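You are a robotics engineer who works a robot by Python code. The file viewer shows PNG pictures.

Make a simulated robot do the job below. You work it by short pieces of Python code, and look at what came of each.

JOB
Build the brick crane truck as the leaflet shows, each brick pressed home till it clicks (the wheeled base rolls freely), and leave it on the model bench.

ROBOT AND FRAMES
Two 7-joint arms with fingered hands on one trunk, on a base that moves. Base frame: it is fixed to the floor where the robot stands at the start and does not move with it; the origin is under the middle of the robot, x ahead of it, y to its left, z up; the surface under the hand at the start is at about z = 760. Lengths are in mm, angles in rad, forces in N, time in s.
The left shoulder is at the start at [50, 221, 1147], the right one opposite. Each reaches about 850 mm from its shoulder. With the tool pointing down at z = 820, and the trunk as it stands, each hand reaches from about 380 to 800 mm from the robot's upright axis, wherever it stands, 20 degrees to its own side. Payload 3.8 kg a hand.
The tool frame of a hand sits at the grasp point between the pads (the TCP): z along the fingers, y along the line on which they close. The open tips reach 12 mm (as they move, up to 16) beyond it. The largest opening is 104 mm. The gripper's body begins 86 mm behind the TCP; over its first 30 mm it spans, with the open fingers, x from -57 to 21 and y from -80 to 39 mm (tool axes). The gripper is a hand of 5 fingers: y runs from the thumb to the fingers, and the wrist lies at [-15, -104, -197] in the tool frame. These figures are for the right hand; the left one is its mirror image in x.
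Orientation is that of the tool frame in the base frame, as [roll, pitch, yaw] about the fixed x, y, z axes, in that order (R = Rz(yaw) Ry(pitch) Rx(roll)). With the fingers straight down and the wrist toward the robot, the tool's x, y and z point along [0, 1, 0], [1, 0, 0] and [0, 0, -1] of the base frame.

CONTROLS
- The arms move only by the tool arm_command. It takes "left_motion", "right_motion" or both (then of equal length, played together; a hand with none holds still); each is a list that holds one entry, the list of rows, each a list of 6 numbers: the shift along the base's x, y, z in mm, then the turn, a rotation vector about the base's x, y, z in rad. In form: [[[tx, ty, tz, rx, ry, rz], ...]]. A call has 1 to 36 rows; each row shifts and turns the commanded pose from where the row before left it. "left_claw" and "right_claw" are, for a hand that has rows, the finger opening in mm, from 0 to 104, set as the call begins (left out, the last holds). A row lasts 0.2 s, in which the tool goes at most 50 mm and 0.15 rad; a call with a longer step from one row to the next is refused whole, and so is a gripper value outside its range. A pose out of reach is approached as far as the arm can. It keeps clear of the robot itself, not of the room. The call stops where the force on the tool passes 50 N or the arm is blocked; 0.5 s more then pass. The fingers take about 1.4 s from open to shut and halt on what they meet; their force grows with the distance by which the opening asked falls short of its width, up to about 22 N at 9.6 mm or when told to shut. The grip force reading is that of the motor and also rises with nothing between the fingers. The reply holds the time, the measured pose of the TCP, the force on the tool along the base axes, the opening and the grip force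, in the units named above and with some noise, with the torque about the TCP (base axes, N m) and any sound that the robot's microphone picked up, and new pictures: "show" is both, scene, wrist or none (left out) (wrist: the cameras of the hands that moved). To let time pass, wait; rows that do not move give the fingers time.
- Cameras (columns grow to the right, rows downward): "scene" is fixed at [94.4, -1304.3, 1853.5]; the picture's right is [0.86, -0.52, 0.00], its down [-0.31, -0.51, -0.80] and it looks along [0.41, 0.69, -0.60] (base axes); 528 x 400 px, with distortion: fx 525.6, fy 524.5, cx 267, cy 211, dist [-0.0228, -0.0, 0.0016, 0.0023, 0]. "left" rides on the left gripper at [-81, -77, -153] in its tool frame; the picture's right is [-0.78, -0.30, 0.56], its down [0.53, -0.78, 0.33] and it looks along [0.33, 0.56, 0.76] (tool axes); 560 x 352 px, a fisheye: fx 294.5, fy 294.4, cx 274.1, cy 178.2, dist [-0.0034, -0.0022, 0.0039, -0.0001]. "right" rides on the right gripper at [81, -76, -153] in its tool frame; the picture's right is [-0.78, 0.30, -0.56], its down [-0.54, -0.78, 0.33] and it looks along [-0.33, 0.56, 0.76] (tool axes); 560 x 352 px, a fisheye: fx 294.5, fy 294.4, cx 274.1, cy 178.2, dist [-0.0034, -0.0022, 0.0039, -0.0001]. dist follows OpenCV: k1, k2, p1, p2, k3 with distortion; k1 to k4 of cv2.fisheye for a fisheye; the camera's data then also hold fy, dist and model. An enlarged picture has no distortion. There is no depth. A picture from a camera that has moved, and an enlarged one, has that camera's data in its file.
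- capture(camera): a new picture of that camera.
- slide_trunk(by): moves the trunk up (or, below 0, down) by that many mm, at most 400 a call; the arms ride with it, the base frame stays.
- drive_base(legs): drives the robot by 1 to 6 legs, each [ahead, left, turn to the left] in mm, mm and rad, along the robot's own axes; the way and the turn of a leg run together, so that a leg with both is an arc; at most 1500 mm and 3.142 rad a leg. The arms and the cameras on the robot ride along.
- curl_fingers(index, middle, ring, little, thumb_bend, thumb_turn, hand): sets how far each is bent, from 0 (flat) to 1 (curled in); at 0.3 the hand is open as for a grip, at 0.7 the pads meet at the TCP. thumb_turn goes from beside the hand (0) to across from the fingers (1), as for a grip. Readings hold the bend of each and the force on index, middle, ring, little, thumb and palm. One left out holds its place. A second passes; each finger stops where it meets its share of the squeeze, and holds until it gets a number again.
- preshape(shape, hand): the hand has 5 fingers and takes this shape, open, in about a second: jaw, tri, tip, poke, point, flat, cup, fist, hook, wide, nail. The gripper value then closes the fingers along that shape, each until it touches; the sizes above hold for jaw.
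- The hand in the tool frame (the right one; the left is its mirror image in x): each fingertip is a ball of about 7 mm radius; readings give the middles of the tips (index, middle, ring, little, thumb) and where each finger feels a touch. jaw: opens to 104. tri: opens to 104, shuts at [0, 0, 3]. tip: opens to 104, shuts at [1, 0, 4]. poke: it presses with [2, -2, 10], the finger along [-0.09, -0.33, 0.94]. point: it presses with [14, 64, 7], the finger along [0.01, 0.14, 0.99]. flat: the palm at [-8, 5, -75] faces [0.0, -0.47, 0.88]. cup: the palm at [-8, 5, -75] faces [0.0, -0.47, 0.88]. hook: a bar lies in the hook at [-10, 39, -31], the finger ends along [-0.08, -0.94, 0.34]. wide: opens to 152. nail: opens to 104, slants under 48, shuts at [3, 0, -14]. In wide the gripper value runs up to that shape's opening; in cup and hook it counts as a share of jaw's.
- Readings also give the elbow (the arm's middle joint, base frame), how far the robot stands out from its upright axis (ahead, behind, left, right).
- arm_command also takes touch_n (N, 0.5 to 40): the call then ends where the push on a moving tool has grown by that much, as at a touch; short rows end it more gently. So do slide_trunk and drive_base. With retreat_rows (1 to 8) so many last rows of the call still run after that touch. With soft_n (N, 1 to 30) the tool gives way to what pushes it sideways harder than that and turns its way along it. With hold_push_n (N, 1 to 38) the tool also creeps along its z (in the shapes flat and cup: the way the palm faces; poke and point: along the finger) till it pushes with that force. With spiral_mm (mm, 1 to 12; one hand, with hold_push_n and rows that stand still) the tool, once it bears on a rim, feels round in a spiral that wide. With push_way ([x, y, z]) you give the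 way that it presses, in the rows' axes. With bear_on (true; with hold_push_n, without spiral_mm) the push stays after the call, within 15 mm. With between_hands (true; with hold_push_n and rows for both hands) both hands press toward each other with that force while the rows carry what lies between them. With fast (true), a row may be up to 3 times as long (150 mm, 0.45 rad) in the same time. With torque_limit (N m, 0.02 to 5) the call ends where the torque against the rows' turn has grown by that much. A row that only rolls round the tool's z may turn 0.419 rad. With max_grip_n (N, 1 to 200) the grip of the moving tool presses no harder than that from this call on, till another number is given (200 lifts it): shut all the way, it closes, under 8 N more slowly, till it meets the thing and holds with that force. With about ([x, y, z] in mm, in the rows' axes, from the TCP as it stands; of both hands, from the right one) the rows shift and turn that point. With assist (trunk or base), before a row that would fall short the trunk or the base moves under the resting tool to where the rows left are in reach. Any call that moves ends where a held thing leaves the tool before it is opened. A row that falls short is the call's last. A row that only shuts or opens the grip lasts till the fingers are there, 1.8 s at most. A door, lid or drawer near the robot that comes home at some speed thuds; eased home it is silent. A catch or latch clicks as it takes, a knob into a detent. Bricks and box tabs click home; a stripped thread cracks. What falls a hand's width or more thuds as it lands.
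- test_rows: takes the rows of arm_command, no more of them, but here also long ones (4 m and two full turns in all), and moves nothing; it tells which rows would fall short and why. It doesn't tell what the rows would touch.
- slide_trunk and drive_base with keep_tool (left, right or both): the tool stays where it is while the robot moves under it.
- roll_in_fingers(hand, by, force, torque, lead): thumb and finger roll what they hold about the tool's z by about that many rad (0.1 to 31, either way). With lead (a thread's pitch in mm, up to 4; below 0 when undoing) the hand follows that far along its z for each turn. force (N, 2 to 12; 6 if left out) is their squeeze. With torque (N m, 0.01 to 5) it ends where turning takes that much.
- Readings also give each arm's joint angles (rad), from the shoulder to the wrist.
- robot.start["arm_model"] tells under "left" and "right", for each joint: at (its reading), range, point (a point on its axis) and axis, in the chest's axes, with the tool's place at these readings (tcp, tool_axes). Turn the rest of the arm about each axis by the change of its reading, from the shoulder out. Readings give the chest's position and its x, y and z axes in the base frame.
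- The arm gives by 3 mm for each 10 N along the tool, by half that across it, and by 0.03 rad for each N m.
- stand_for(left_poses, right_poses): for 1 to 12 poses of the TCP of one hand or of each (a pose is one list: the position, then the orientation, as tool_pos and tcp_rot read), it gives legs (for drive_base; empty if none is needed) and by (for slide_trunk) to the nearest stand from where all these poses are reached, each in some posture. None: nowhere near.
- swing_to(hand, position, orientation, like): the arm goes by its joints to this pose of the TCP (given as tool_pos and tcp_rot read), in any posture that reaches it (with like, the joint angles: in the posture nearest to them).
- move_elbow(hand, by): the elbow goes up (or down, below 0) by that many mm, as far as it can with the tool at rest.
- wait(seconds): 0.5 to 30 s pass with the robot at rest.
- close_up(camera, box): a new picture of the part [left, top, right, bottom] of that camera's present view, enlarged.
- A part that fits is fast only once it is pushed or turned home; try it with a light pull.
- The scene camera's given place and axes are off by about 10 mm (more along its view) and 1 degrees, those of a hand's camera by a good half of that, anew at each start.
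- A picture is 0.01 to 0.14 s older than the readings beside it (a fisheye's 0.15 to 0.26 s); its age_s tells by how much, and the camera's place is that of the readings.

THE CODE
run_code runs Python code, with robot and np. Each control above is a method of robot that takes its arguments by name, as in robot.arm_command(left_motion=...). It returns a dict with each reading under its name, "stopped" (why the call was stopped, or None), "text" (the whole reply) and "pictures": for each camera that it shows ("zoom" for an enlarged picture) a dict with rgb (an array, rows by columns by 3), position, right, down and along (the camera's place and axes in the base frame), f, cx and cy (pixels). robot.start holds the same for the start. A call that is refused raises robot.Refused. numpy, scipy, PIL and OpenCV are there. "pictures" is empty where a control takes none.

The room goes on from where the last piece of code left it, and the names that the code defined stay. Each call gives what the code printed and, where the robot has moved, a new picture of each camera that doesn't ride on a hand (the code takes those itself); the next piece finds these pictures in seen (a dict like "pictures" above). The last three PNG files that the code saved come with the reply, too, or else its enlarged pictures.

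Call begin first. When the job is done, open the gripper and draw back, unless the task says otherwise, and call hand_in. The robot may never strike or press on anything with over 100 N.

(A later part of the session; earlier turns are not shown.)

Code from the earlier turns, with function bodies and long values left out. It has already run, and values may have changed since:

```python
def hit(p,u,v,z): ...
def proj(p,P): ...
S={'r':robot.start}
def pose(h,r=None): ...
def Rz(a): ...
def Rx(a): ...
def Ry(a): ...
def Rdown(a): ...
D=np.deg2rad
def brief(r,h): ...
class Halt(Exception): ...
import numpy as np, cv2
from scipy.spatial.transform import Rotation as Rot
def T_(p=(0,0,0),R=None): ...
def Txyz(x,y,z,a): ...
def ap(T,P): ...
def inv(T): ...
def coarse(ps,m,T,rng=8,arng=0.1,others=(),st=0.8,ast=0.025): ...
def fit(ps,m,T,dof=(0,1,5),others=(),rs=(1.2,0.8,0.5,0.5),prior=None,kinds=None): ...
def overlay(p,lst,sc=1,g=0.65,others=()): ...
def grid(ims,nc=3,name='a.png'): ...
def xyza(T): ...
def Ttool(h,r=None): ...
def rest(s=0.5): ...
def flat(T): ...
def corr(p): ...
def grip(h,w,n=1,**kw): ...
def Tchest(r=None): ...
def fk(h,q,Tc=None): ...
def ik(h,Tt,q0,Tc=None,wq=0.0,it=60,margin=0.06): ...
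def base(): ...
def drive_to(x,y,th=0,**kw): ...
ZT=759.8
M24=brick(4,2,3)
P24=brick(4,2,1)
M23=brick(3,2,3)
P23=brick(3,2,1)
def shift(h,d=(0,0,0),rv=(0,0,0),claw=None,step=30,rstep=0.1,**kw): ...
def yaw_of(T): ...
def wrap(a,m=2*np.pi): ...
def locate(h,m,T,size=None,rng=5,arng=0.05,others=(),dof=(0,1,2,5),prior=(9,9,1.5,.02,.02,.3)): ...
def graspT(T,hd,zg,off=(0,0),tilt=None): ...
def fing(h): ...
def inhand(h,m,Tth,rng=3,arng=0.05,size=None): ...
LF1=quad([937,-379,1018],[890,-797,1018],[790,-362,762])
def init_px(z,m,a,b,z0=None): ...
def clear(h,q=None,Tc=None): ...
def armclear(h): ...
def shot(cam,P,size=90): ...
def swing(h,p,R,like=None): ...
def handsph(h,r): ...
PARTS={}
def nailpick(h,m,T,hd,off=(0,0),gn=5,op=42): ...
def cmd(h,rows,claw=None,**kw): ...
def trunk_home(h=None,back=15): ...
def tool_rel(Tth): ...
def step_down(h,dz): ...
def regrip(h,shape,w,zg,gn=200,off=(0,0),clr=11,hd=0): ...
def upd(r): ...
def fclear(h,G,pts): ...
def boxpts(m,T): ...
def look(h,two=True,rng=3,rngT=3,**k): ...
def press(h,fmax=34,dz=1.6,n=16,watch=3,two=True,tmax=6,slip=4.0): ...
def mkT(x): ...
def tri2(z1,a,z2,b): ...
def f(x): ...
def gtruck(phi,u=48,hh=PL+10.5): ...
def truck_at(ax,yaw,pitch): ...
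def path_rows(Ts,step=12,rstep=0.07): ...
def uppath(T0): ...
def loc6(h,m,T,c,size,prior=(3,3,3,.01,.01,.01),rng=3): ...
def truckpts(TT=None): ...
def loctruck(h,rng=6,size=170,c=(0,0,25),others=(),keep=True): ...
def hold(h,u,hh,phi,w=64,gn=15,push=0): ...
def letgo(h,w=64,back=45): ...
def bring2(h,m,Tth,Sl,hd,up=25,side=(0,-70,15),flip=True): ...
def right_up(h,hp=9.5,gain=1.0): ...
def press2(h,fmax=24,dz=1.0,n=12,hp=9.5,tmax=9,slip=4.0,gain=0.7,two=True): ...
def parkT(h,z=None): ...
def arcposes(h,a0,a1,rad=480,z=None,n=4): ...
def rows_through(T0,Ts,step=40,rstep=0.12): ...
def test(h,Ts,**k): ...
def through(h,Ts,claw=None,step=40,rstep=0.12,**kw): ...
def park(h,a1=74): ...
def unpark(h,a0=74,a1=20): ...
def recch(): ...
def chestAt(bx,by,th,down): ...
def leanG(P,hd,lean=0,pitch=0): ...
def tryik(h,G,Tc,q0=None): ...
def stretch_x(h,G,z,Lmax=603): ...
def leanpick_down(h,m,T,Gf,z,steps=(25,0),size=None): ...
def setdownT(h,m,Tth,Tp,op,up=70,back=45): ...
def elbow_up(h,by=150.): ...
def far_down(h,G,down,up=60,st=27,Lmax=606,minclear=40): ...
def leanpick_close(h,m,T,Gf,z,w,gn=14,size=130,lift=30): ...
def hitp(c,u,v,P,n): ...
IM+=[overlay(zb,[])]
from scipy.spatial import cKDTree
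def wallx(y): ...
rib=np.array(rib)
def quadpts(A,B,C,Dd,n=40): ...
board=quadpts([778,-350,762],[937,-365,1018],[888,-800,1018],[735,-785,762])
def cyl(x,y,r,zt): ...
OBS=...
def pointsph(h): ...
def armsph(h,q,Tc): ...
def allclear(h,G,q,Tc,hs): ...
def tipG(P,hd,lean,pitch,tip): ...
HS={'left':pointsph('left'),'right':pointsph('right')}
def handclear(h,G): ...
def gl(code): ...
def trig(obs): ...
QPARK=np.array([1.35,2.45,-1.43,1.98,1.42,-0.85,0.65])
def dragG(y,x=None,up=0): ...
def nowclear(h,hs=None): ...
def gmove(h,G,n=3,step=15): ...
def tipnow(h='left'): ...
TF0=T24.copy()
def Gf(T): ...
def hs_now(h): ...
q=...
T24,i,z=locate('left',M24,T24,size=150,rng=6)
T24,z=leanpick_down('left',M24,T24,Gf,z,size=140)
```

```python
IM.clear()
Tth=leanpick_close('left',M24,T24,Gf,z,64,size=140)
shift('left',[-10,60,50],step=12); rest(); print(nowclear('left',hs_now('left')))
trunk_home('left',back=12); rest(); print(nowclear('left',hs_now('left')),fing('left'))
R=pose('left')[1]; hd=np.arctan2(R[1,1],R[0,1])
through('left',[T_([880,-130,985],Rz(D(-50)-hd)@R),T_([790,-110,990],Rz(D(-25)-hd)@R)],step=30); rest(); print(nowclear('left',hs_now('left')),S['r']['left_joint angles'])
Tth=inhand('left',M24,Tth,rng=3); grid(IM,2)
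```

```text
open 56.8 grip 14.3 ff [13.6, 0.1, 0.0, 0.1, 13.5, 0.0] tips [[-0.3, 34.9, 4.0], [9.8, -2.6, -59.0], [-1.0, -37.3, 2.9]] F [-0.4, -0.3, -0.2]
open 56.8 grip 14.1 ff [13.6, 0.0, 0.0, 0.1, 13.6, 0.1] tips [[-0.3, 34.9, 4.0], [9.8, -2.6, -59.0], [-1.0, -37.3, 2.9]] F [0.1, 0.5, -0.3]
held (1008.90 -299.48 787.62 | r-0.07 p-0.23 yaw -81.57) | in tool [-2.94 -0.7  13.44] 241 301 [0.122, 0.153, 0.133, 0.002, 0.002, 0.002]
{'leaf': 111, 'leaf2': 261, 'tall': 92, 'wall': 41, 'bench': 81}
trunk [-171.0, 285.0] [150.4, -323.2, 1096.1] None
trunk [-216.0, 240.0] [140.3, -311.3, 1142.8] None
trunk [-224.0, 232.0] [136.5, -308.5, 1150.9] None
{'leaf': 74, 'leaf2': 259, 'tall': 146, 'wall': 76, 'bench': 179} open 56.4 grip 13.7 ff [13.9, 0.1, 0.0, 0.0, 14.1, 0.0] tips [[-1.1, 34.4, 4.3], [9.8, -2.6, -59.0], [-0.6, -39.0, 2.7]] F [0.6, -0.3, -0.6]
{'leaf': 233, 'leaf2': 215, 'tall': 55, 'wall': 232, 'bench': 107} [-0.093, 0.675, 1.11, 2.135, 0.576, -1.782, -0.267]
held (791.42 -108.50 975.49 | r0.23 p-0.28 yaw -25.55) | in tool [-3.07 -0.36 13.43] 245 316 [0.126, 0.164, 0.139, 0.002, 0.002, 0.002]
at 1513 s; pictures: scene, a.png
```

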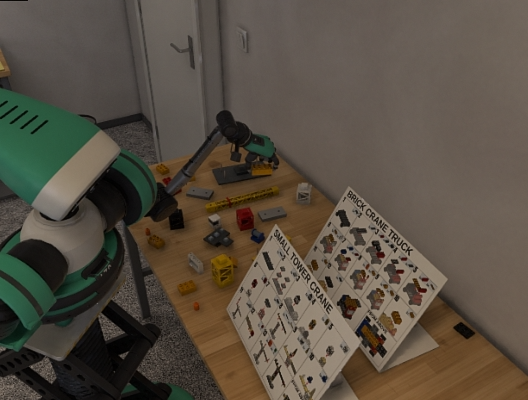

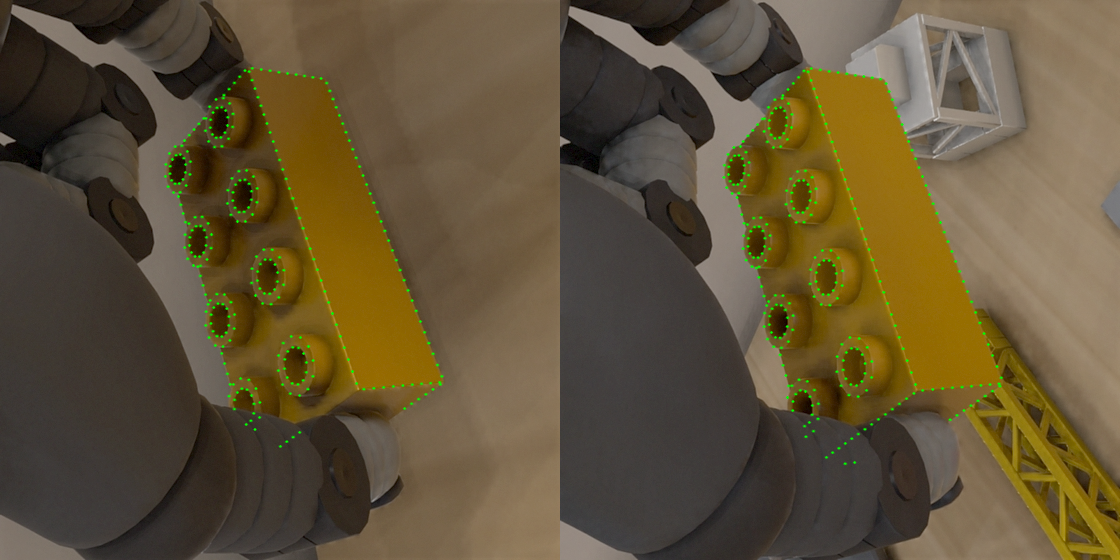

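```python
IM.clear()
print(S['r']['left_elbow'])
for k in range(3):
    elbow_up('left',90); print(S['r']['left_elbow'],S['r']['left_joint angles'],round(armclear('left')))
    if S['r']['left_elbow'][2]>1120: break
if armclear('left')<100: raise Halt('elbow')
drive_to(-30,-300,base()[2]); drive_to(*base()[:2],0.0); print(pose('left')[0],pose('right')[0],clear('right'),fing('left'))
R=pose('left')[1]; hd=np.arctan2(R[1,1],R[0,1]); b=base()
through('left',[T_([b[0]+420,b[1]+480,990],Rz(D(5)-hd)@R),T_([b[0]+480,b[1]+300,990],Rz(D(-20)-hd)@R)],step=30); rest(); print(S['r']['left_elbow'],S['r']['left_joint angles'],fing('left'))
```

```text
[464.7, -38.5, 938.2]
[433.7, 54.2, 1031.5] [-0.731, 0.85, 1.342, 2.135, 0.902, -1.485, 0.058] 124
[423.2, 78.9, 1097.2] [-1.129, 0.885, 1.529, 2.135, 1.033, -1.29, 0.194] 194
[422.8, 79.6, 1094.5] [-1.127, 0.883, 1.529, 2.135, 1.033, -1.29, 0.194] 194
drive [-30.7, -296.5, -0.873] None [337.0, 358.0, 666.0, 745.0]
drive [-33.0, -297.4, -0.018] None [338.0, 388.0, 667.0, 744.0]
[259.4 325.3 988.4] [ 133.5 -992.2  985.2] {'leaf': (422, 'hand'), 'wall': (885, 'hand'), 'tall': (580, 'upper'), 'bench': (416, 'wrist')} open 56.1 grip 14.4 ff [13.2, 0.0, 0.0, 0.0, 13.2, 0.1] tips [[0.1, 35.3, 4.8], [9.8, -2.6, -59.0], [0.4, -37.6, 2.7]] F [0.3, -0.2, -0.5]
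[82.2, 210.1, 1164.7] [-0.723, 1.679, 0.972, 2.281, 1.101, -1.162, 0.463] open 56.0 grip 13.9 ff [13.0, 0.0, 0.0, 0.1, 12.9, 0.0] tips [[-0.1, 33.9, 3.6], [9.8, -2.6, -59.0], [0.8, -37.7, 2.6]] F [-0.6, 0.7, 0.3]
at 1525 s; pictures: scene
```

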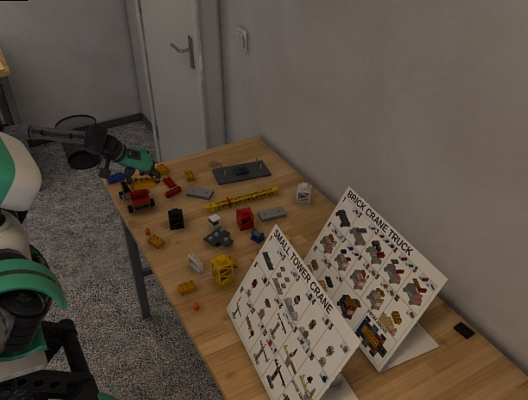

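```python
IM.clear()
drive_to(-30,200,0.0); rest(); print(fing('left'),pose('left')[0])
Tth=inhand('left',M24,Tth,rng=3); IM.clear()
Tb=Ttool('left')@Tth; print(xyza(Tb))
Tp=Txyz(548,372,ZT,yaw_of(Tb)+wrap(D(-65)-yaw_of(Tb),np.pi)); G=Tp@inv(Tth)
print(test('left',[T_([0,0,120])@G,G]))
for nm,m in (('blue',M24),('yelF',M23),('redpl',P24)): print(nm,round(fclear('left',G,boxpts(m,PARTS[nm]))))
print('truck',round(fclear('left',G,truckpts())))
```

```text
drive [-26.1, 205.6, -0.012] None [519.0, 387.0, 579.0, 744.0]
open 56.0 grip 13.7 ff [13.0, 0.1, 0.1, 0.0, 12.9, 0.0] tips [[-0.1, 33.9, 3.6], [9.8, -2.6, -59.0], [0.8, -37.7, 2.6]] F [-0.8, -0.8, -0.2] [445.6 508.1 990.6]
held (446.88 511.39 977.19 | r0.17 p-0.62 yaw -20.16) | in tool [-1.71 -0.27 13.65] 243 301 [0.12, 0.151, 0.13, 0.002, 0.002, 0.002]
(446.37 511.01 977.17 | r0.25 p-0.59 yaw -20.15)
(10, 'every row is in reach')
blue 25
yelF 52
redpl 35
truck 35
at 1529 s; pictures: scene, 2470_zoom.png
```

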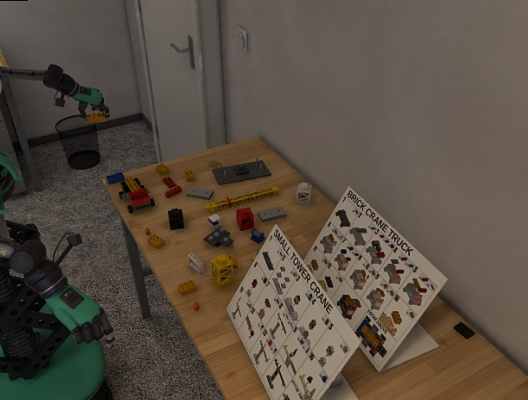

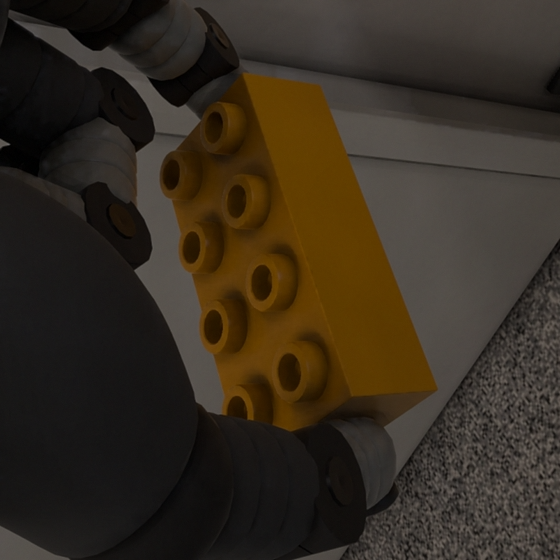

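```python
IM.clear()
PARTS['yel24']=setdownT('left',M24,Tth,Tp,74)
grid(IM,2)
```

```text
[219.2, 631.7, 1216.2] {'leaf': (729, 'hand'), 'wall': (487, 'hand'), 'tall': (94, 'hand'), 'bench': (203, 'wrist')}
held (547.92 373.14 879.22 | r-0.32 p-0.26 yaw -64.58) | in tool [-2.29 -0.33 13.35] 267 306 [0.119, 0.153, 0.129, 0.002, 0.002, 0.002]
[235.3, 619.9, 1203.9] {'leaf': (722, 'hand'), 'wall': (487, 'hand'), 'tall': (55, 'hand'), 'bench': (157, 'wrist')}
[left] t=1537.9 p=[545.6 368.2 772.7] rpy=[-3.131, -0.34, 0.439] F=[0.6, -0.5, 1.3] open=55.3 grip=14.6 STOP:stopped in row 16 (left hand): the force on the tool changed by as much as was asked; the commanded pose now lies on the row's line, as far along as the tool got
(546.52 373.90 758.30 | r0.00 p0.00 yaw -64.84) 324 353
at 1541 s; pictures: scene, a.png
```

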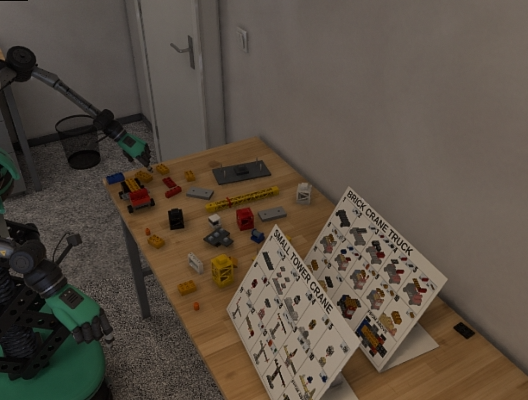

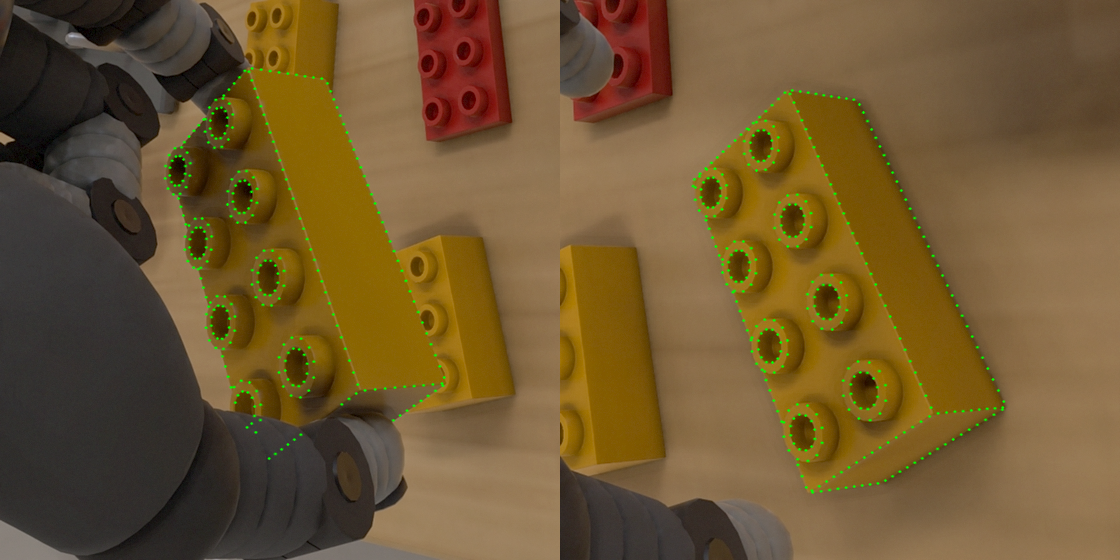

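```python
IM.clear()
shift('left',[0,0,170]); b=base()
through('left',[T_([b[0]+430,b[1]+420,990],Rdown(D(10)))]); rest(); print(S['r']['left_joint angles'])
drive_to(-30,-250,0.0); b=base()
Tp=arcposes('left',72,72,rad=490,n=1)[0]; swing('left',Tp[:3,3],Tp[:3,:3],like=QPARK); print(pose('left')[0],S['r']['left_elbow'])
through('right',arcposes('right',60,38,rad=470,n=3)); print(pose('right')[0],S['r']['right_joint angles'],S['r']['stands out'])
drive_to(-30,-800,0.0); print(pose('right')[0],clear('right'))
rest(); z=shot('right',[750,-1100,760],900); IM.append(overlay(z,[])); zR=z; grid(IM,1)
```

```text
[-0.243, 1.171, 0.721, 2.164, 1.103, -1.454, 0.469]
drive [-24.1, -251.1, 0.018] None [489.0, 387.0, 568.0, 745.0]
swing [ 1.36  2.5  -1.42  1.96  1.43 -0.85  0.64] 0.004545797376888741 [1.319, 2.503, -1.412, 1.963, 1.454, -0.824, 0.644] None
[144.  439.6 982. ] [-178.7, 161.8, 1234.1]
[ 385.2 -752.   982.9] [0.878, 2.07, -0.867, 2.126, 1.332, -0.883, 0.934] [456.0, 387.0, 742.0, 572.0]
drive [-28.9, -795.6, 0.012] None [456.0, 388.0, 742.0, 572.0]
[  376.7 -1297.2   982. ] {'leaf': (424, 'hand'), 'wall': (655, 'hand'), 'tall': (854, 'hand'), 'bench': (306, 'wrist')}
at 1561 s; pictures: scene, a.png
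```

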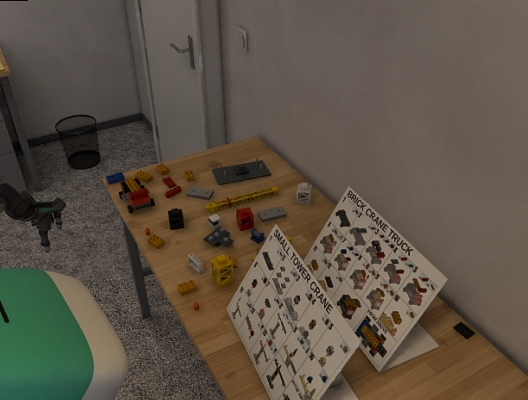

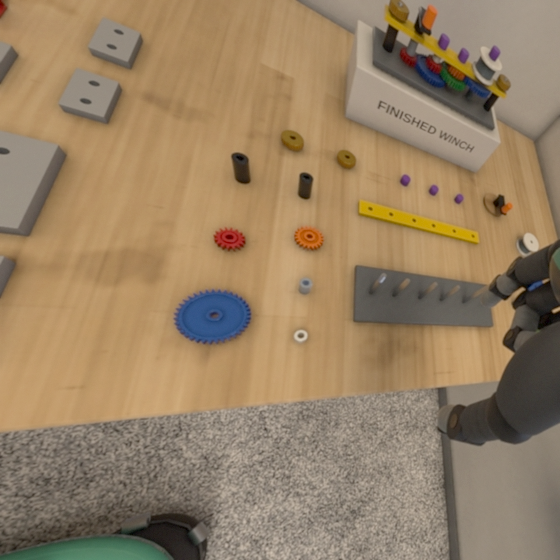

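```python
IM.clear()
G=T_([520,-1080,1020],Rdown(D(12))@Rx(D(-15))); print(test('right',[G]))
through('right',[G]); rest(); print(clear('right'))
zR=shot('right',[800,-950,760],760); IM.append(overlay(zR,[]))
zR2=shot('right',[960,-830,770],330); IM.append(overlay(zR2,[])); grid(IM,2)
```

```text
(7, 'every row is in reach')
{'leaf': (244, 'hand'), 'wall': (515, 'hand'), 'tall': (691, 'hand'), 'bench': (306, 'wrist')}
at 1564 s; pictures: scene, a.png
```

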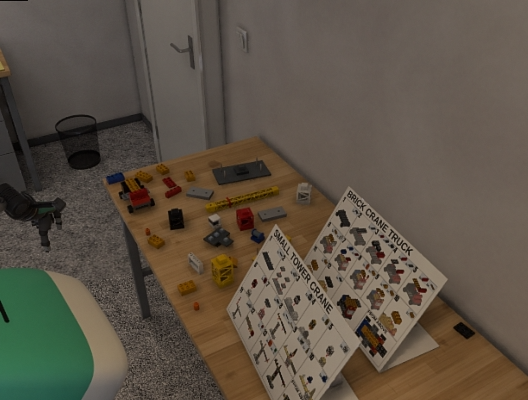

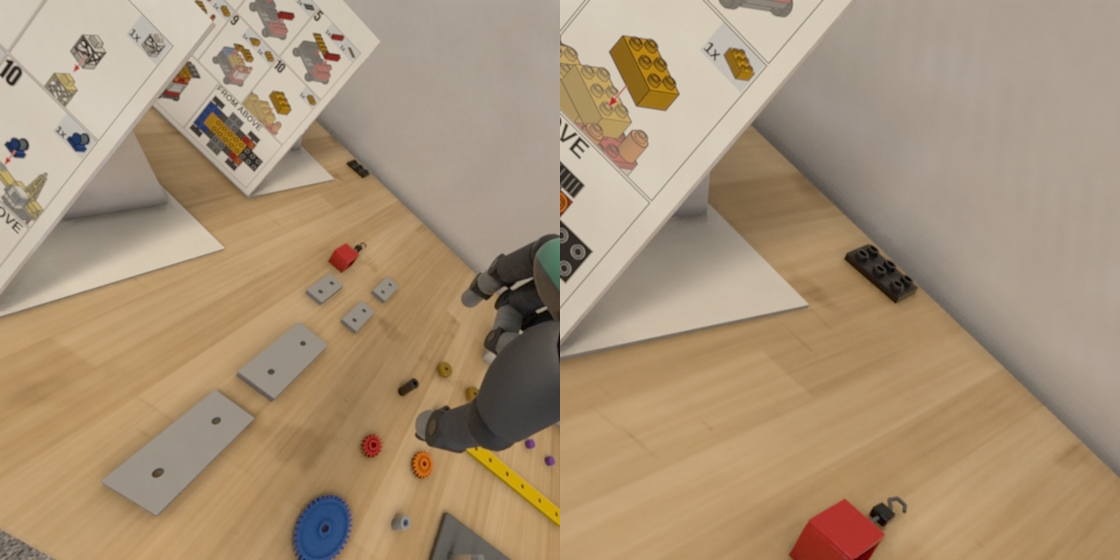

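```python
IM.clear()
a_=corr(zR); c_=corr(zR2)
print('truck leaflet: bottom right',hit(a_,248,195,ZT+3),'foot corner',hit(c_,808-560,305,ZT+3),'rib',hit(c_,706-560,215,ZT+3))
print('tower leaflet: bottom right',hit(a_,0,314,ZT+3),'foot corner',hit(a_,224,248,ZT+3))
print('top corners',hit(a_,380,42,1018),hit(a_,215,25,1018))
print('red',hit(a_,343,258,ZT+15),'hook',hit(a_,362,246,ZT+5),'greys',[np.round(hit(a_,u,v,ZT+15)[:2]) for u,v in [(325,290),(385,291),(357,318),(283,362),(180,452)]])
print('wall',[hit(c_,u-560,v,ZT) for u,v in [(760,135),(920,290),(1110,470)]])
Tk=init_px(zR2,P23,(865-560,254),(901-560,283)); print(xyza(Tk))
Tk,_=coarse([zR2],P23,Tk,rng=8,arng=0.15); Tk,i=fit([zR2],P23,Tk,dof=(0,1,2,5),rs=(1.5,1,0.7,0.5),prior=(9,9,1.5,.02,.02,.3)); print(xyza(Tk),i['inl'],i['nvis'])
Tk,i,z=locate('right',P23,Tk,size=130,rng=3); print(xyza(Tk),i['inl'],i['nvis']); IM.append(overlay(z,[(P23,Tk)])); grid(IM,1)
```

```text
truck leaflet: bottom right [ 740.96 -766.07  762.8 ] foot corner [ 925.87 -788.95  762.8 ] rib [ 924.41 -706.59  762.8 ]
tower leaflet: bottom right [ 465.67 -801.24  762.8 ] foot corner [ 642.08 -827.13  762.8 ]
top corners [ 908.62 -773.22 1018.  ] [ 611.87 -813.36 1018.  ]
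red [ 757.42 -931.66  774.8 ] hook [ 823.23 -931.91  764.8 ] greys [array([ 683., -954.]), array([  762., -1020.]), array([  679., -1016.]), array([ 563., -988.]), array([ 449., -983.])]
wall [array([1054.87, -645.73,  759.8 ]), array([1048.03, -806.72,  759.8 ]), array([ 1044.09, -1011.34,   759.8 ])]
len 31.3688007902013
(1015.90 -786.67 759.80 | r0.00 p0.00 yaw -81.40)
(1025.30 -783.54 757.30 | r0.00 p0.00 yaw -86.63) 166 260
(1027.25 -782.76 756.40 | r0.00 p0.00 yaw -86.61) 192 260
at 1564 s; pictures: a.png
```

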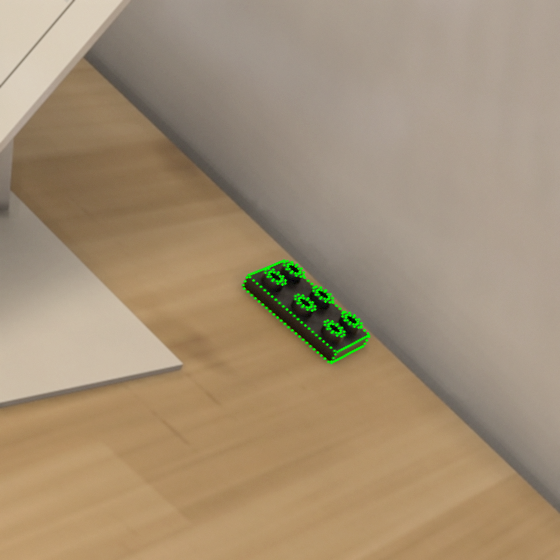

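```python
IM.clear()
Tk=Txyz(1022,-783,ZT,D(-86.6)); PARTS['blk23']=Tk
board2=quadpts([778,-350,762],[937,-365,1018],[905,-790,1018],[741,-772,762])
OBS['leaf']=np.vstack([board,board2,rib,LF1]); OBS['tall']=np.vstack([OBS['tall'],cyl(757,-932,25,792),cyl(900,-1420,130,960)]); KD={k:cKDTree(v) for k,v in OBS.items()}
def wallx(y): return 1070+0.026*y
def armZ(h,a,z=1005,rad=470): return arcposes(h,a,a,rad=rad,z=z,n=1)[0]
through('right',[armZ('right',28)]); print(pose('right')[0])
drive_to(-30,-950,0.0); drive_to(*base()[:2],D(25)); print(pose('right')[0],clear('right'))
through('right',[armZ('right',40),armZ('right',55)]); print(pose('right')[0],S['r']['right_elbow'],S['r']['right_joint angles'])
drive_to(*base()[:2],D(50)); print(pose('right')[0],clear('right'),pose('left')[0])
upd(robot.preshape(shape='point',hand='right')); rest(); TIPR=np.array(S['r']['right_fingertips'][0]); print(TIPR)
def dragR(P,t=0): return tipG(P,D(92),D(-38+13*t),D(12-14*t),TIPR)
for by in (-960,-1000):
  for down in (70,95):
    Tc=chestAt(130,by,D(50),down); q=np.array([1.1,0.95,-0.65,0.7,2.3,-0.62,-2.05])
    for P,t in [([1022,-791,773.5],0),([990,-860,773.5],0.5),([950,-925,773.5],1),([1005,-880,830],0)]:
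        G=dragR(P,t); q,e=ik('right',G,q,Tc); _,p,_=fk('right',q,Tc); print(by,down,P,round(e),round(np.linalg.norm(p[5]-p[1])),np.round(p[3]),allclear('right',G,q,Tc,HS['right']))
```

```text
[  421.6 -1232.6  1009.5]
drive [-30.6, -946.3, 0.002] None [505.0, 388.0, 741.0, 579.0]
drive [-29.7, -946.3, 0.433] None [505.0, 364.0, 742.0, 578.0]
[  562.8 -1157.4  1007.1] {'leaf': (283, 'hand'), 'wall': (458, 'hand'), 'tall': (725, 'hand'), 'bench': (321, 'wrist')}
[  497.9 -1368.4  1004.7] [76.3, -1393.3, 1267.6] [1.072, 2.365, -1.121, 2.084, 1.497, -0.817, 0.777]
drive [-29.0, -946.7, 0.89] None [348.0, 368.0, 742.0, 666.0]
[  629.3 -1095.   1005. ] {'leaf': (218, 'hand'), 'wall': (392, 'hand'), 'tall': (660, 'hand'), 'bench': (318, 'wrist')} [-450.  -371.5  982.4]
[13.6 62.7 -0.2]
-960 70 [1022, -791, 773.5] 0 606 [  622. -1089.   973.] {'leaf': 117, 'leaf2': 188, 'tall': 71, 'wall': -3, 'bench': 14}
-960 70 [990, -860, 773.5] 0 584 [  613. -1152.  1003.] {'leaf': 156, 'leaf2': 240, 'tall': 96, 'wall': 19, 'bench': 18}
-960 70 [950, -925, 773.5] 0 561 [  596. -1198.  1041.] {'leaf': 189, 'leaf2': 264, 'tall': 137, 'wall': 50, 'bench': 19}
-960 70 [1005, -880, 830] 0 576 [  604. -1180.  1022.] {'leaf': 175, 'leaf2': 255, 'tall': 126, 'wall': 11, 'bench': 71}
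-960 95 [1022, -791, 773.5] 0 593 [  626. -1110.   958.] {'leaf': 117, 'leaf2': 208, 'tall': 71, 'wall': -3, 'bench': 14}
-960 95 [990, -860, 773.5] 0 573 [  614. -1163.   991.] {'leaf': 156, 'leaf2': 237, 'tall': 96, 'wall': 19, 'bench': 18}
-960 95 [950, -925, 773.5] 0 551 [  596. -1202.  1030.] {'leaf': 189, 'leaf2': 253, 'tall': 137, 'wall': 50, 'bench': 19}
-960 95 [1005, -880, 830] 0 566 [  605. -1187.  1013.] {'leaf': 175, 'leaf2': 247, 'tall': 126, 'wall': 11, 'bench': 71}
-1000 70 [1022, -791, 773.5] 0 611 [  625. -1099.   973.] {'leaf': 117, 'leaf2': 198, 'tall': 71, 'wall': -3, 'bench': 14}
-1000 70 [990, -860, 773.5] 0 586 [  619. -1172.   998.] {'leaf': 156, 'leaf2': 266, 'tall': 96, 'wall': 19, 'bench': 18}
-1000 70 [950, -925, 773.5] 0 560 [  604. -1222.  1032.] {'leaf': 189, 'leaf2': 291, 'tall': 136, 'wall': 50, 'bench': 19}
-1000 70 [1005, -880, 830] 0 575 [  611. -1203.  1015.] {'leaf': 175, 'leaf2': 283, 'tall': 126, 'wall': 11, 'bench': 71}
-1000 95 [1022, -791, 773.5] 0 597 [  632. -1124.   956.] {'leaf': 117, 'leaf2': 225, 'tall': 71, 'wall': -3, 'bench': 14}
-1000 95 [990, -860, 773.5] 0 573 [  622. -1183.   985.] {'leaf': 156, 'leaf2': 264, 'tall': 96, 'wall': 19, 'bench': 18}
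-1000 95 [950, -925, 773.5] 0 549 [  604. -1228.  1018.] {'leaf': 189, 'leaf2': 282, 'tall': 132, 'wall': 50, 'bench': 19}
-1000 95 [1005, -880, 830] 0 565 [  612. -1211.  1003.] {'leaf': 175, 'leaf2': 275, 'tall': 126, 'wall': 11, 'bench': 71}
at 1577 s; pictures: scene
```

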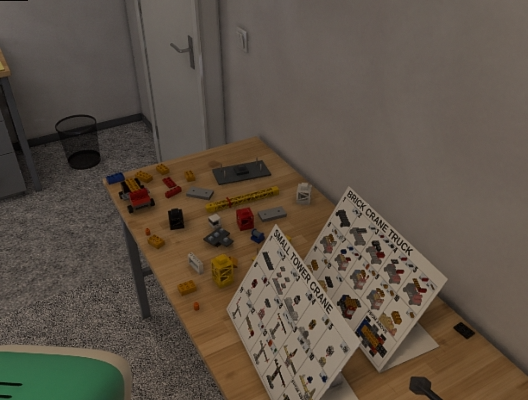

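```python
P0_=np.array([1022,-791,773.5]); res=[]
Tc=chestAt(110,-990,D(50),70)
for hd in (40,50,60,70):
    for pitch in (4,10,16):
        for lean in (0,-12,-24,-36):
            G=tipG(P0_,D(hd),D(lean),D(pitch),TIPR); q,e=ik('right',G,[1.2,1.0,-0.8,0.8,2.0,-0.7,-1.2],Tc); _,p,_=fk('right',q,Tc); L=np.linalg.norm(p[5]-p[1])
            if e>1 or L>608: continue
            c=allclear('right',G,q,Tc,HS['right']); res.append((min(c['leaf']-15,c['wall'],c['bench']+8),hd,pitch,lean,round(L),c))
for r_ in sorted(res,key=lambda r:-r[0])[:8]: print(r_)
```

```text
(21, 60, 10, -36, 561, {'leaf': 39, 'leaf2': 187, 'tall': 57, 'wall': 21, 'bench': 16})
(18, 60, 16, -36, 558, {'leaf': 47, 'leaf2': 198, 'tall': 44, 'wall': 24, 'bench': 10})
(16, 60, 4, -36, 568, {'leaf': 31, 'leaf2': 176, 'tall': 72, 'wall': 17, 'bench': 17})
(14, 70, 16, -36, 575, {'leaf': 85, 'leaf2': 216, 'tall': 31, 'wall': 14, 'bench': 10})
(12, 70, 10, -36, 576, {'leaf': 76, 'leaf2': 206, 'tall': 44, 'wall': 12, 'bench': 16})
(11, 40, 16, 0, 582, {'leaf': 38, 'leaf2': 209, 'tall': 101, 'wall': 11, 'bench': 18})
(10, 50, 16, -24, 561, {'leaf': 25, 'leaf2': 192, 'tall': 73, 'wall': 21, 'bench': 14})
(10, 60, 16, -24, 577, {'leaf': 62, 'leaf2': 210, 'tall': 56, 'wall': 10, 'bench': 14})
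at 1577 s; pictures: none, as the robot has not moved
```

```python
IM.clear()
drive_to(110,-990,base()[2]); print(pose('right')[0],clear('right'))
def dragR(P,t=0): return tipG(P,D(62),D(-36+14*t),D(11-8*t),TIPR)
G=dragR([995,-870,773.5]); Ge=T_([0,0,60+45])@G
Gm=T_([880,-1060,960],Rdown(D(30))@Ry(D(-15)))
q=np.array(S['r']['right_joint angles'])
for T in (Gm,Ge):
    q,e=ik('right',T,q); print(np.round(q,2),round(e),allclear('right',T,q,Tchest(),HS['right']))
through('right',[Gm,Ge]); rest(); print(nowclear('right'))
far_down('right',G,45,up=60,Lmax=604); print(nowclear('right'),S['r']['right_joint angles'])
Tk,i,z=locate('right',P23,Tk,size=170,rng=12,arng=0.1); print(xyza(Tk),i['inl'],i['nvis']); IM.append(overlay(z,[(P23,Tk)])); grid(IM,1)
```

```text
drive [111.6, -992.6, 0.89] None [364.0, 358.0, 741.0, 668.0]
[  770.  -1140.5  1003.5] {'leaf': (258, 'hand'), 'wall': (248, 'hand'), 'tall': (684, 'hand'), 'bench': (313, 'upper')}
[ 0.86  1.86 -0.88  1.7   1.28 -0.87  0.4 ] 0 {'leaf': 206, 'leaf2': 198, 'tall': 203, 'wall': 109, 'bench': 203}
[ 0.82  1.35 -0.86  1.32  0.79 -0.45  0.03] 0 {'leaf': 108, 'leaf2': 195, 'tall': 119, 'wall': 44, 'bench': 121}
{'leaf': 108, 'leaf2': 195, 'tall': 118, 'wall': 44, 'bench': 121}
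[ 974.5 -931.1  874. ] [586.1, -1198.2, 1146.9] 173
   [-201.0, 255.0] 167 [ 975.1 -930.9  851. ] [586.9, -1195.0, 1132.9] 165
   [-179.0, 277.0] 145 [ 974.7 -930.5  830.5] [592.4, -1198.8, 1104.7] 144
{'leaf': 120, 'leaf2': 213, 'tall': 74, 'wall': 45, 'bench': 77} [2.133, 1.395, -2.379, 1.379, 0.616, -0.3, 0.517]
(1025.57 -781.77 758.23 | r0.00 p0.00 yaw -86.13) 182 251
at 1596 s; pictures: scene, a.png
```

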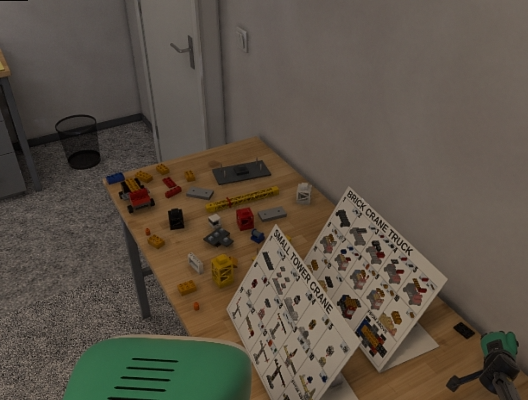

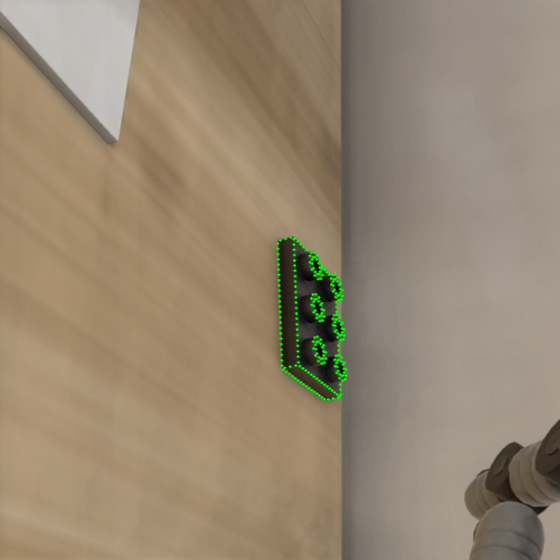

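```python
IM.clear()
def nestR(T): 
    P=ap(flat(T),[7.98,0,13.7]); return P
Pn=nestR(Tk); Pn[2]=773.5; print(Pn)
gmove('right',dragR(Pn+[-4,-25,30])); gmove('right',dragR(Pn+[-1,0,14]),step=8); print(nowclear('right'))
Tk,i,z=locate('right',P23,Tk,size=120,rng=4,arng=0.05); print(xyza(Tk),i['inl'],i['nvis']); IM.append(overlay(z,[(P23,Tk)]))
tip=ap(z['Tt'],np.array(S['r']['right_fingertips'][0])); print('tip in plate',ap(inv(Tk),tip),tip)
zs=shot('scene',[1020,-790,775],160); IM.append(overlay(zs,[])); grid(IM,2)
```

```text
[1026.11 -789.73  773.5 ]
{'leaf': 45, 'leaf2': 175, 'tall': 62, 'wall': 16, 'bench': 31}
(1024.71 -782.07 759.03 | r0.00 p0.00 yaw -86.18) 170 254
tip in plate [ 5.56  0.3  28.8 ] [1025.38 -787.6   787.83]
at 1602 s; pictures: scene, a.png
```

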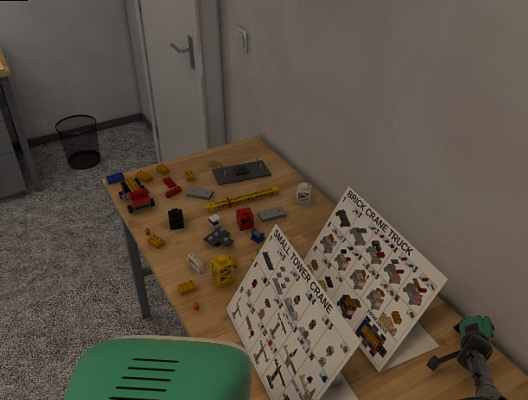

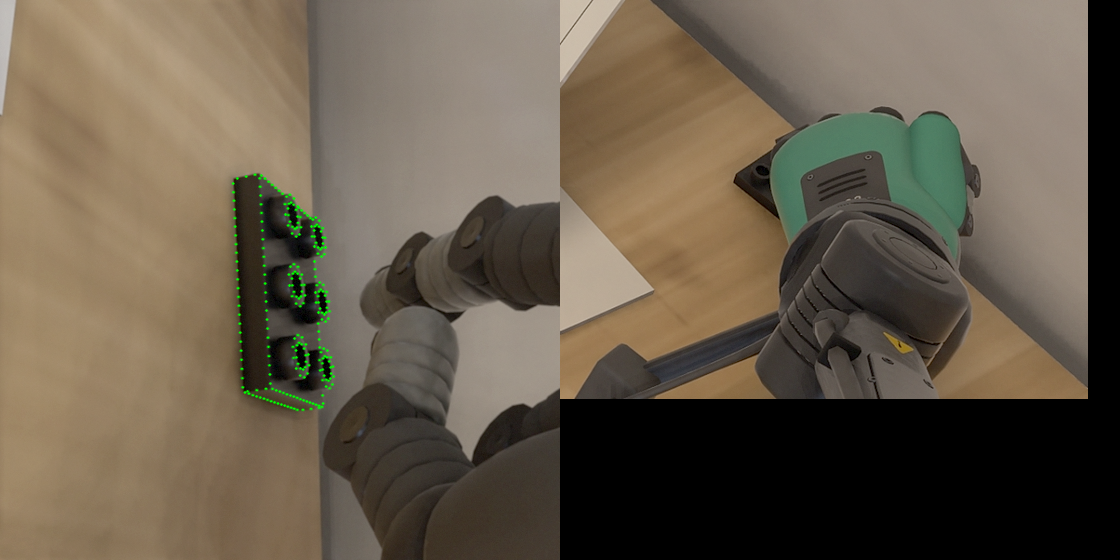

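```python
IM.clear()
shift('right',[-0.6,-2.2,-4])
r=cmd('right',[[0,0,-1.2,0,0,0]]*13,touch_n=1.5); print(brief(r,'right')[:120]); rest()
print(S['r']['right_mean force'],S['r']['right_finger forces'],S['r']['right_touch'])
tip=tipnow('right'); print('tip',tip,ap(inv(Tk),tip))
if ap(inv(Tk),tip)[2]<15.8:
    r=shift('right',[-15,-20,0],step=4,touch_n=6); rest(); print(r['stopped'],tipnow('right'),S['r']['right_mean force'],S['r']['right_finger forces'][0])
    Tg=Tk.copy(); Tg[:3,3]+=[-13,-20,0]
    Tk,i,z=locate('right',P23,Tg,size=130,rng=5,arng=0.25); print(xyza(Tk),i['inl'],i['nvis']); IM.append(overlay(z,[(P23,Tk)])); grid(IM,1)
```

```text
[right] t=1605.3 p=[1007.1 -850.6  772.8] rpy=[2.903, 0.611, 2.523] F=[0.9, 0.7, 0.3] open=0.0 grip=0.0 STOP:stopped in 
[0.08, -0.16, 0.79] [0.8, 0.1, 0.0, 0.0, 0.0, 0.1] [[19.2, 67.7, 4.7], None, None, None, None]
tip [1025.58 -789.56  777.59] [ 7.53  0.37 18.55]
at 1606 s; pictures: scene
```

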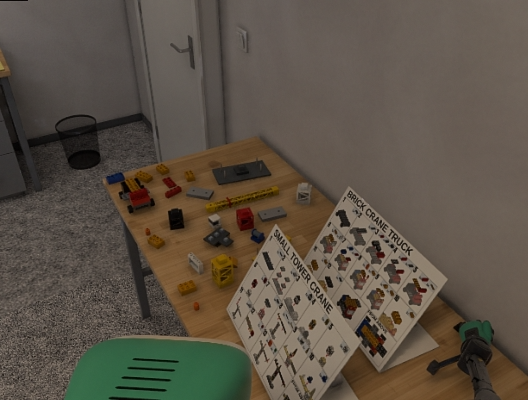

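```python
IM.clear()
Tt=Ttool('right'); tp=np.array(S['r']['right_touch'][0]); print(S['r']['right_fingertips'][0],'touch in plate',ap(inv(Tk),ap(Tt,tp)),'dir',Tt[:3,:3]@(tp-S['r']['right_fingertips'][0]))
Tk2,i,z=locate('right',P23,Tk,size=80,rng=2,arng=0.03); print(xyza(Tk2),i['inl'],i['nvis'],i['sd']); IM.append(overlay(z,[(P23,Tk2)])); IM.append(overlay(z,[]))
print(proj(corr(z),tipnow('right')))
grid(IM,2)
```

```text
[13.9, 63.0, -0.9] touch in plate [ 1.8   2.66 11.95] dir [ 1.9   5.86 -6.6 ]
(1024.60 -782.83 759.11 | r0.00 p0.00 yaw -86.14) 144 203 [0.082, 0.258, 0.087, 0.003]
[374.7  323.56]
at 1606 s; pictures: a.png
```

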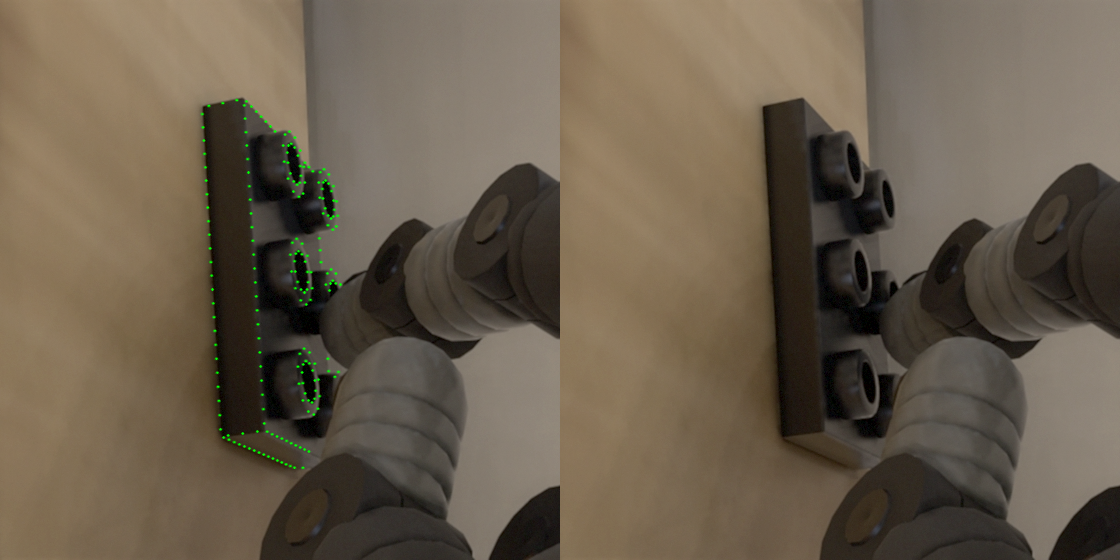

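```python
IM.clear()
shift('right',[-1.5,-2.5,0.5])
r=cmd('right',[[0,0,-0.8,0,0,0]]*8,touch_n=1.5); rest()
print(S['r']['right_mean force'],S['r']['right_finger forces'],S['r']['right_touch'])
Tk,i,z=locate('right',P23,Tk2,size=90,rng=3,arng=0.05); print(xyza(Tk),i['inl'],i['nvis']); IM.append(overlay(z,[(P23,Tk)]))
tip=tipnow('right'); print('tip',tip,ap(inv(Tk),tip))
if ap(inv(Tk),tip)[2]<16.5:
    r=shift('right',[-15,-20,0],step=4,touch_n=6); rest(); print(r['stopped'],tipnow('right'),S['r']['right_mean force'],S['r']['right_finger forces'][0])
    Tg=Tk.copy(); Tg[:3,3]+=[-13,-20,0]
    Tk,i,z=locate('right',P23,Tg,size=130,rng=5,arng=0.25); print(xyza(Tk),i['inl'],i['nvis']); IM.append(overlay(z,[(P23,Tk)]))
grid(IM,2)
```

```text
[-0.04, 0.37, 1.75] [1.9, 0.1, 0.1, 0.0, 0.0, 0.1] [[15.0, 60.8, 4.2], None, None, None, None]
(1025.51 -781.16 760.36 | r0.00 p0.00 yaw -85.37) 112 158
tip [1024.02 -791.15  771.44] [ 9.83 -2.29 11.08]
None [1009.46 -812.78  773.02] [-0.72, 0.55, 3.32] 3.2
(1012.74 -803.09 758.58 | r0.00 p0.00 yaw -87.03) 110 160
at 1612 s; pictures: scene, a.png
```

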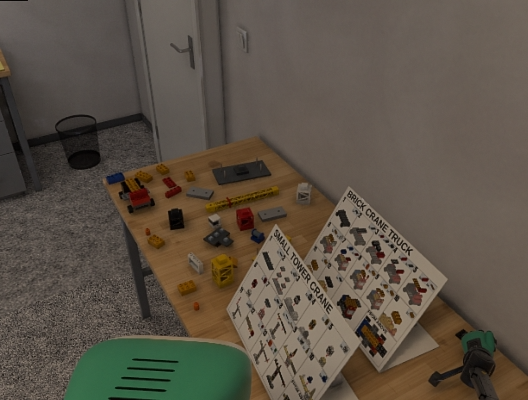

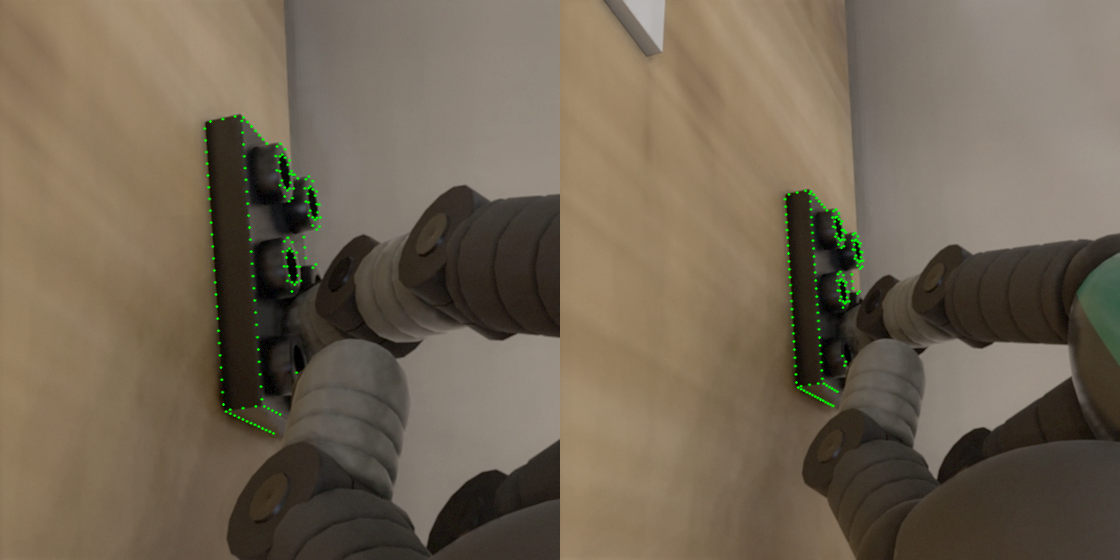

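```python
IM.clear()
P1=tipnow('right'); P2=np.array([950,-918,773.3]); P1[2]=773.3
q=np.array(S['r']['right_joint angles'])
for t in (0.33,0.66,1.0):
    G=dragR(P1+(P2-P1)*t,t); q,e=ik('right',G,q); c=allclear('right',G,q,Tchest(),HS['right']); print(t,round(e),c)
    if min(c['tall'],c['leaf'])<25: raise Halt('clear')
for t0,t1 in ((0,0.5),(0.5,1.0)):
    Ts=[dragR(P1+(P2-P1)*t,t) for t in np.linspace(t0,t1,7)]
    r=cmd('right',rows_through(Ttool('right'),Ts[1:],step=6,rstep=0.03),touch_n=6); rest(); print(r['stopped'],tipnow('right'),S['r']['right_mean force'],S['r']['right_finger forces'][0],nowclear('right'))
    if r['stopped']: break
    Tg=Tk.copy(); Tg[:3,3]=tipnow('right')-ap(T_((0,0,0),Tk[:3,:3]),[9,-2,0]); Tg[2,3]=ZT
    Tk,i,z=locate('right',P23,Tg,size=130,rng=4,arng=0.25); print(xyza(Tk),i['inl'],i['nvis']); IM.append(overlay(z,[(P23,Tk)]))
    if i['inl']<0.3*i['nvis']: break
grid(IM,2)
```

```text
0.33 0 {'leaf': 101, 'leaf2': 215, 'tall': 33, 'wall': 43, 'bench': 17}
0.66 0 {'leaf': 138, 'leaf2': 226, 'tall': 51, 'wall': 56, 'bench': 18}
1.0 0 {'leaf': 168, 'leaf2': 231, 'tall': 76, 'wall': 68, 'bench': 19}
None [ 979.35 -866.68  772.04] [0.15, 0.83, 3.4] 3.8 {'leaf': 119, 'leaf2': 226, 'tall': 42, 'wall': 49, 'bench': 17}
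(980.00 -855.60 758.46 | r0.00 p0.00 yaw -85.37) 132 168
None [ 949.25 -916.61  772.05] [0.08, 0.17, 3.99] 4.1 {'leaf': 168, 'leaf2': 231, 'tall': 74, 'wall': 70, 'bench': 18}
(950.97 -907.24 758.25 | r0.00 p0.00 yaw -82.18) 129 171
at 1619 s; pictures: scene, a.png
```

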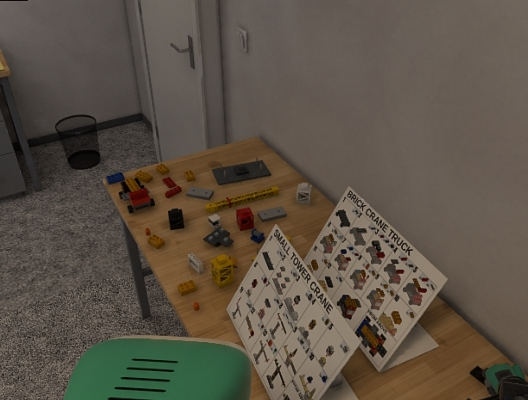

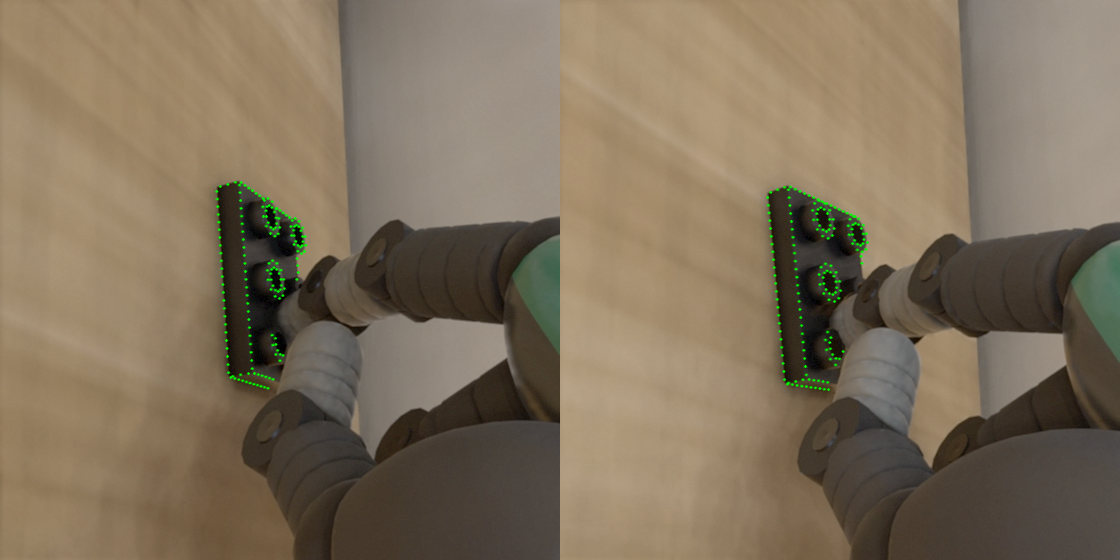

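```python
IM.clear()
r=shift('right',[-8,-35,0.3],step=5,touch_n=6); rest()
shift('right',[0,0,20],step=6); shift('right',[-15,-10,55],step=15); rest()
Tg=Tk.copy(); Tg[:3,3]+=[-8,-35,0]; Tg[2,3]=ZT
Tk,i,z=locate('right',P23,Tg,size=130,rng=6,arng=0.15); print(xyza(Tk),i['inl'],i['nvis']); Tk=flat(Tk); Tk[2,3]=ZT
upd(robot.preshape(shape='nail',hand='right')); grip('right',42); rest()
q=np.array(S['r']['right_joint angles'])
for up in (50,0):
    G=T_([0,0,up])@graspT(Tk,D(8),-5.5); q,e=ik('right',G,q); print(up,round(e),np.round(q,2),allclear('right',G,q,Tchest(),hs_now('right')))
G=T_([0,0,60])@graspT(Tk,D(8),-5.5); gmove('right',G); print(nowclear('right',hs_now('right')))
Tth=nailpick('right',P23,Tk,D(8)); print(np.rad2deg(Rot.from_matrix(Tth[:3,:3]).as_euler('xyz')))
grid(IM,3)
```

```text
(939.64 -945.48 758.27 | r0.00 p0.00 yaw -83.07) 218 263
50 0 [ 1.82  1.34 -1.93  1.27  1.14 -0.83  0.96] {'leaf': 48, 'leaf2': 214, 'tall': 100, 'wall': 46, 'bench': 50}
0 0 [ 1.73  1.28 -1.98  1.2   1.13 -0.7   1.04] {'leaf': 51, 'leaf2': 212, 'tall': 95, 'wall': 46, 'bench': 0}
{'leaf': 47, 'leaf2': 214, 'tall': 103, 'wall': 47, 'bench': 61}
seen (938.48 -946.29 758.78 | r0.00 p0.00 yaw -83.09) 185 231
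seen (939.67 -946.55 758.90 | r0.00 p0.00 yaw -83.05) 190 244
to go [ -0.69  -0.37 -14.64]
off by [ 0.64  0.5  -3.11]
open 27.1 grip 5.1 ff [7.4, 0.1, 0.0, 0.0, 7.1, 0.1] tips [[2.4, 20.0, -13.6], [-10.1, -2.5, -57.5], [2.0, -22.1, -14.9]] F [-0.5, 0.3, 3.7] [[1.0, 14.4, -10.5], None, None, None, [0.1, -17.0, -10.0]]
open 26.4 grip 5.1 ff [5.2, 0.1, 0.1, 0.1, 5.0, 0.1] tips [[2.4, 20.0, -13.6], [-10.1, -2.5, -57.5], [2.0, -22.1, -14.9]] F [-1.5, -0.6, 0.1] [[0.2, 15.3, -9.5], None, None, None, [0.0, -16.0, -9.7]]
held (939.11 -946.24 780.60 | r-0.55 p-4.84 yaw -82.87) | in tool [ 0.66 -0.03 -5.6 ] 146 198 [0.115, 0.131, 0.204, 0.004, 0.004, 0.002]
[179.32   4.86 179.62]
at 1645 s; pictures: scene, a.png
```

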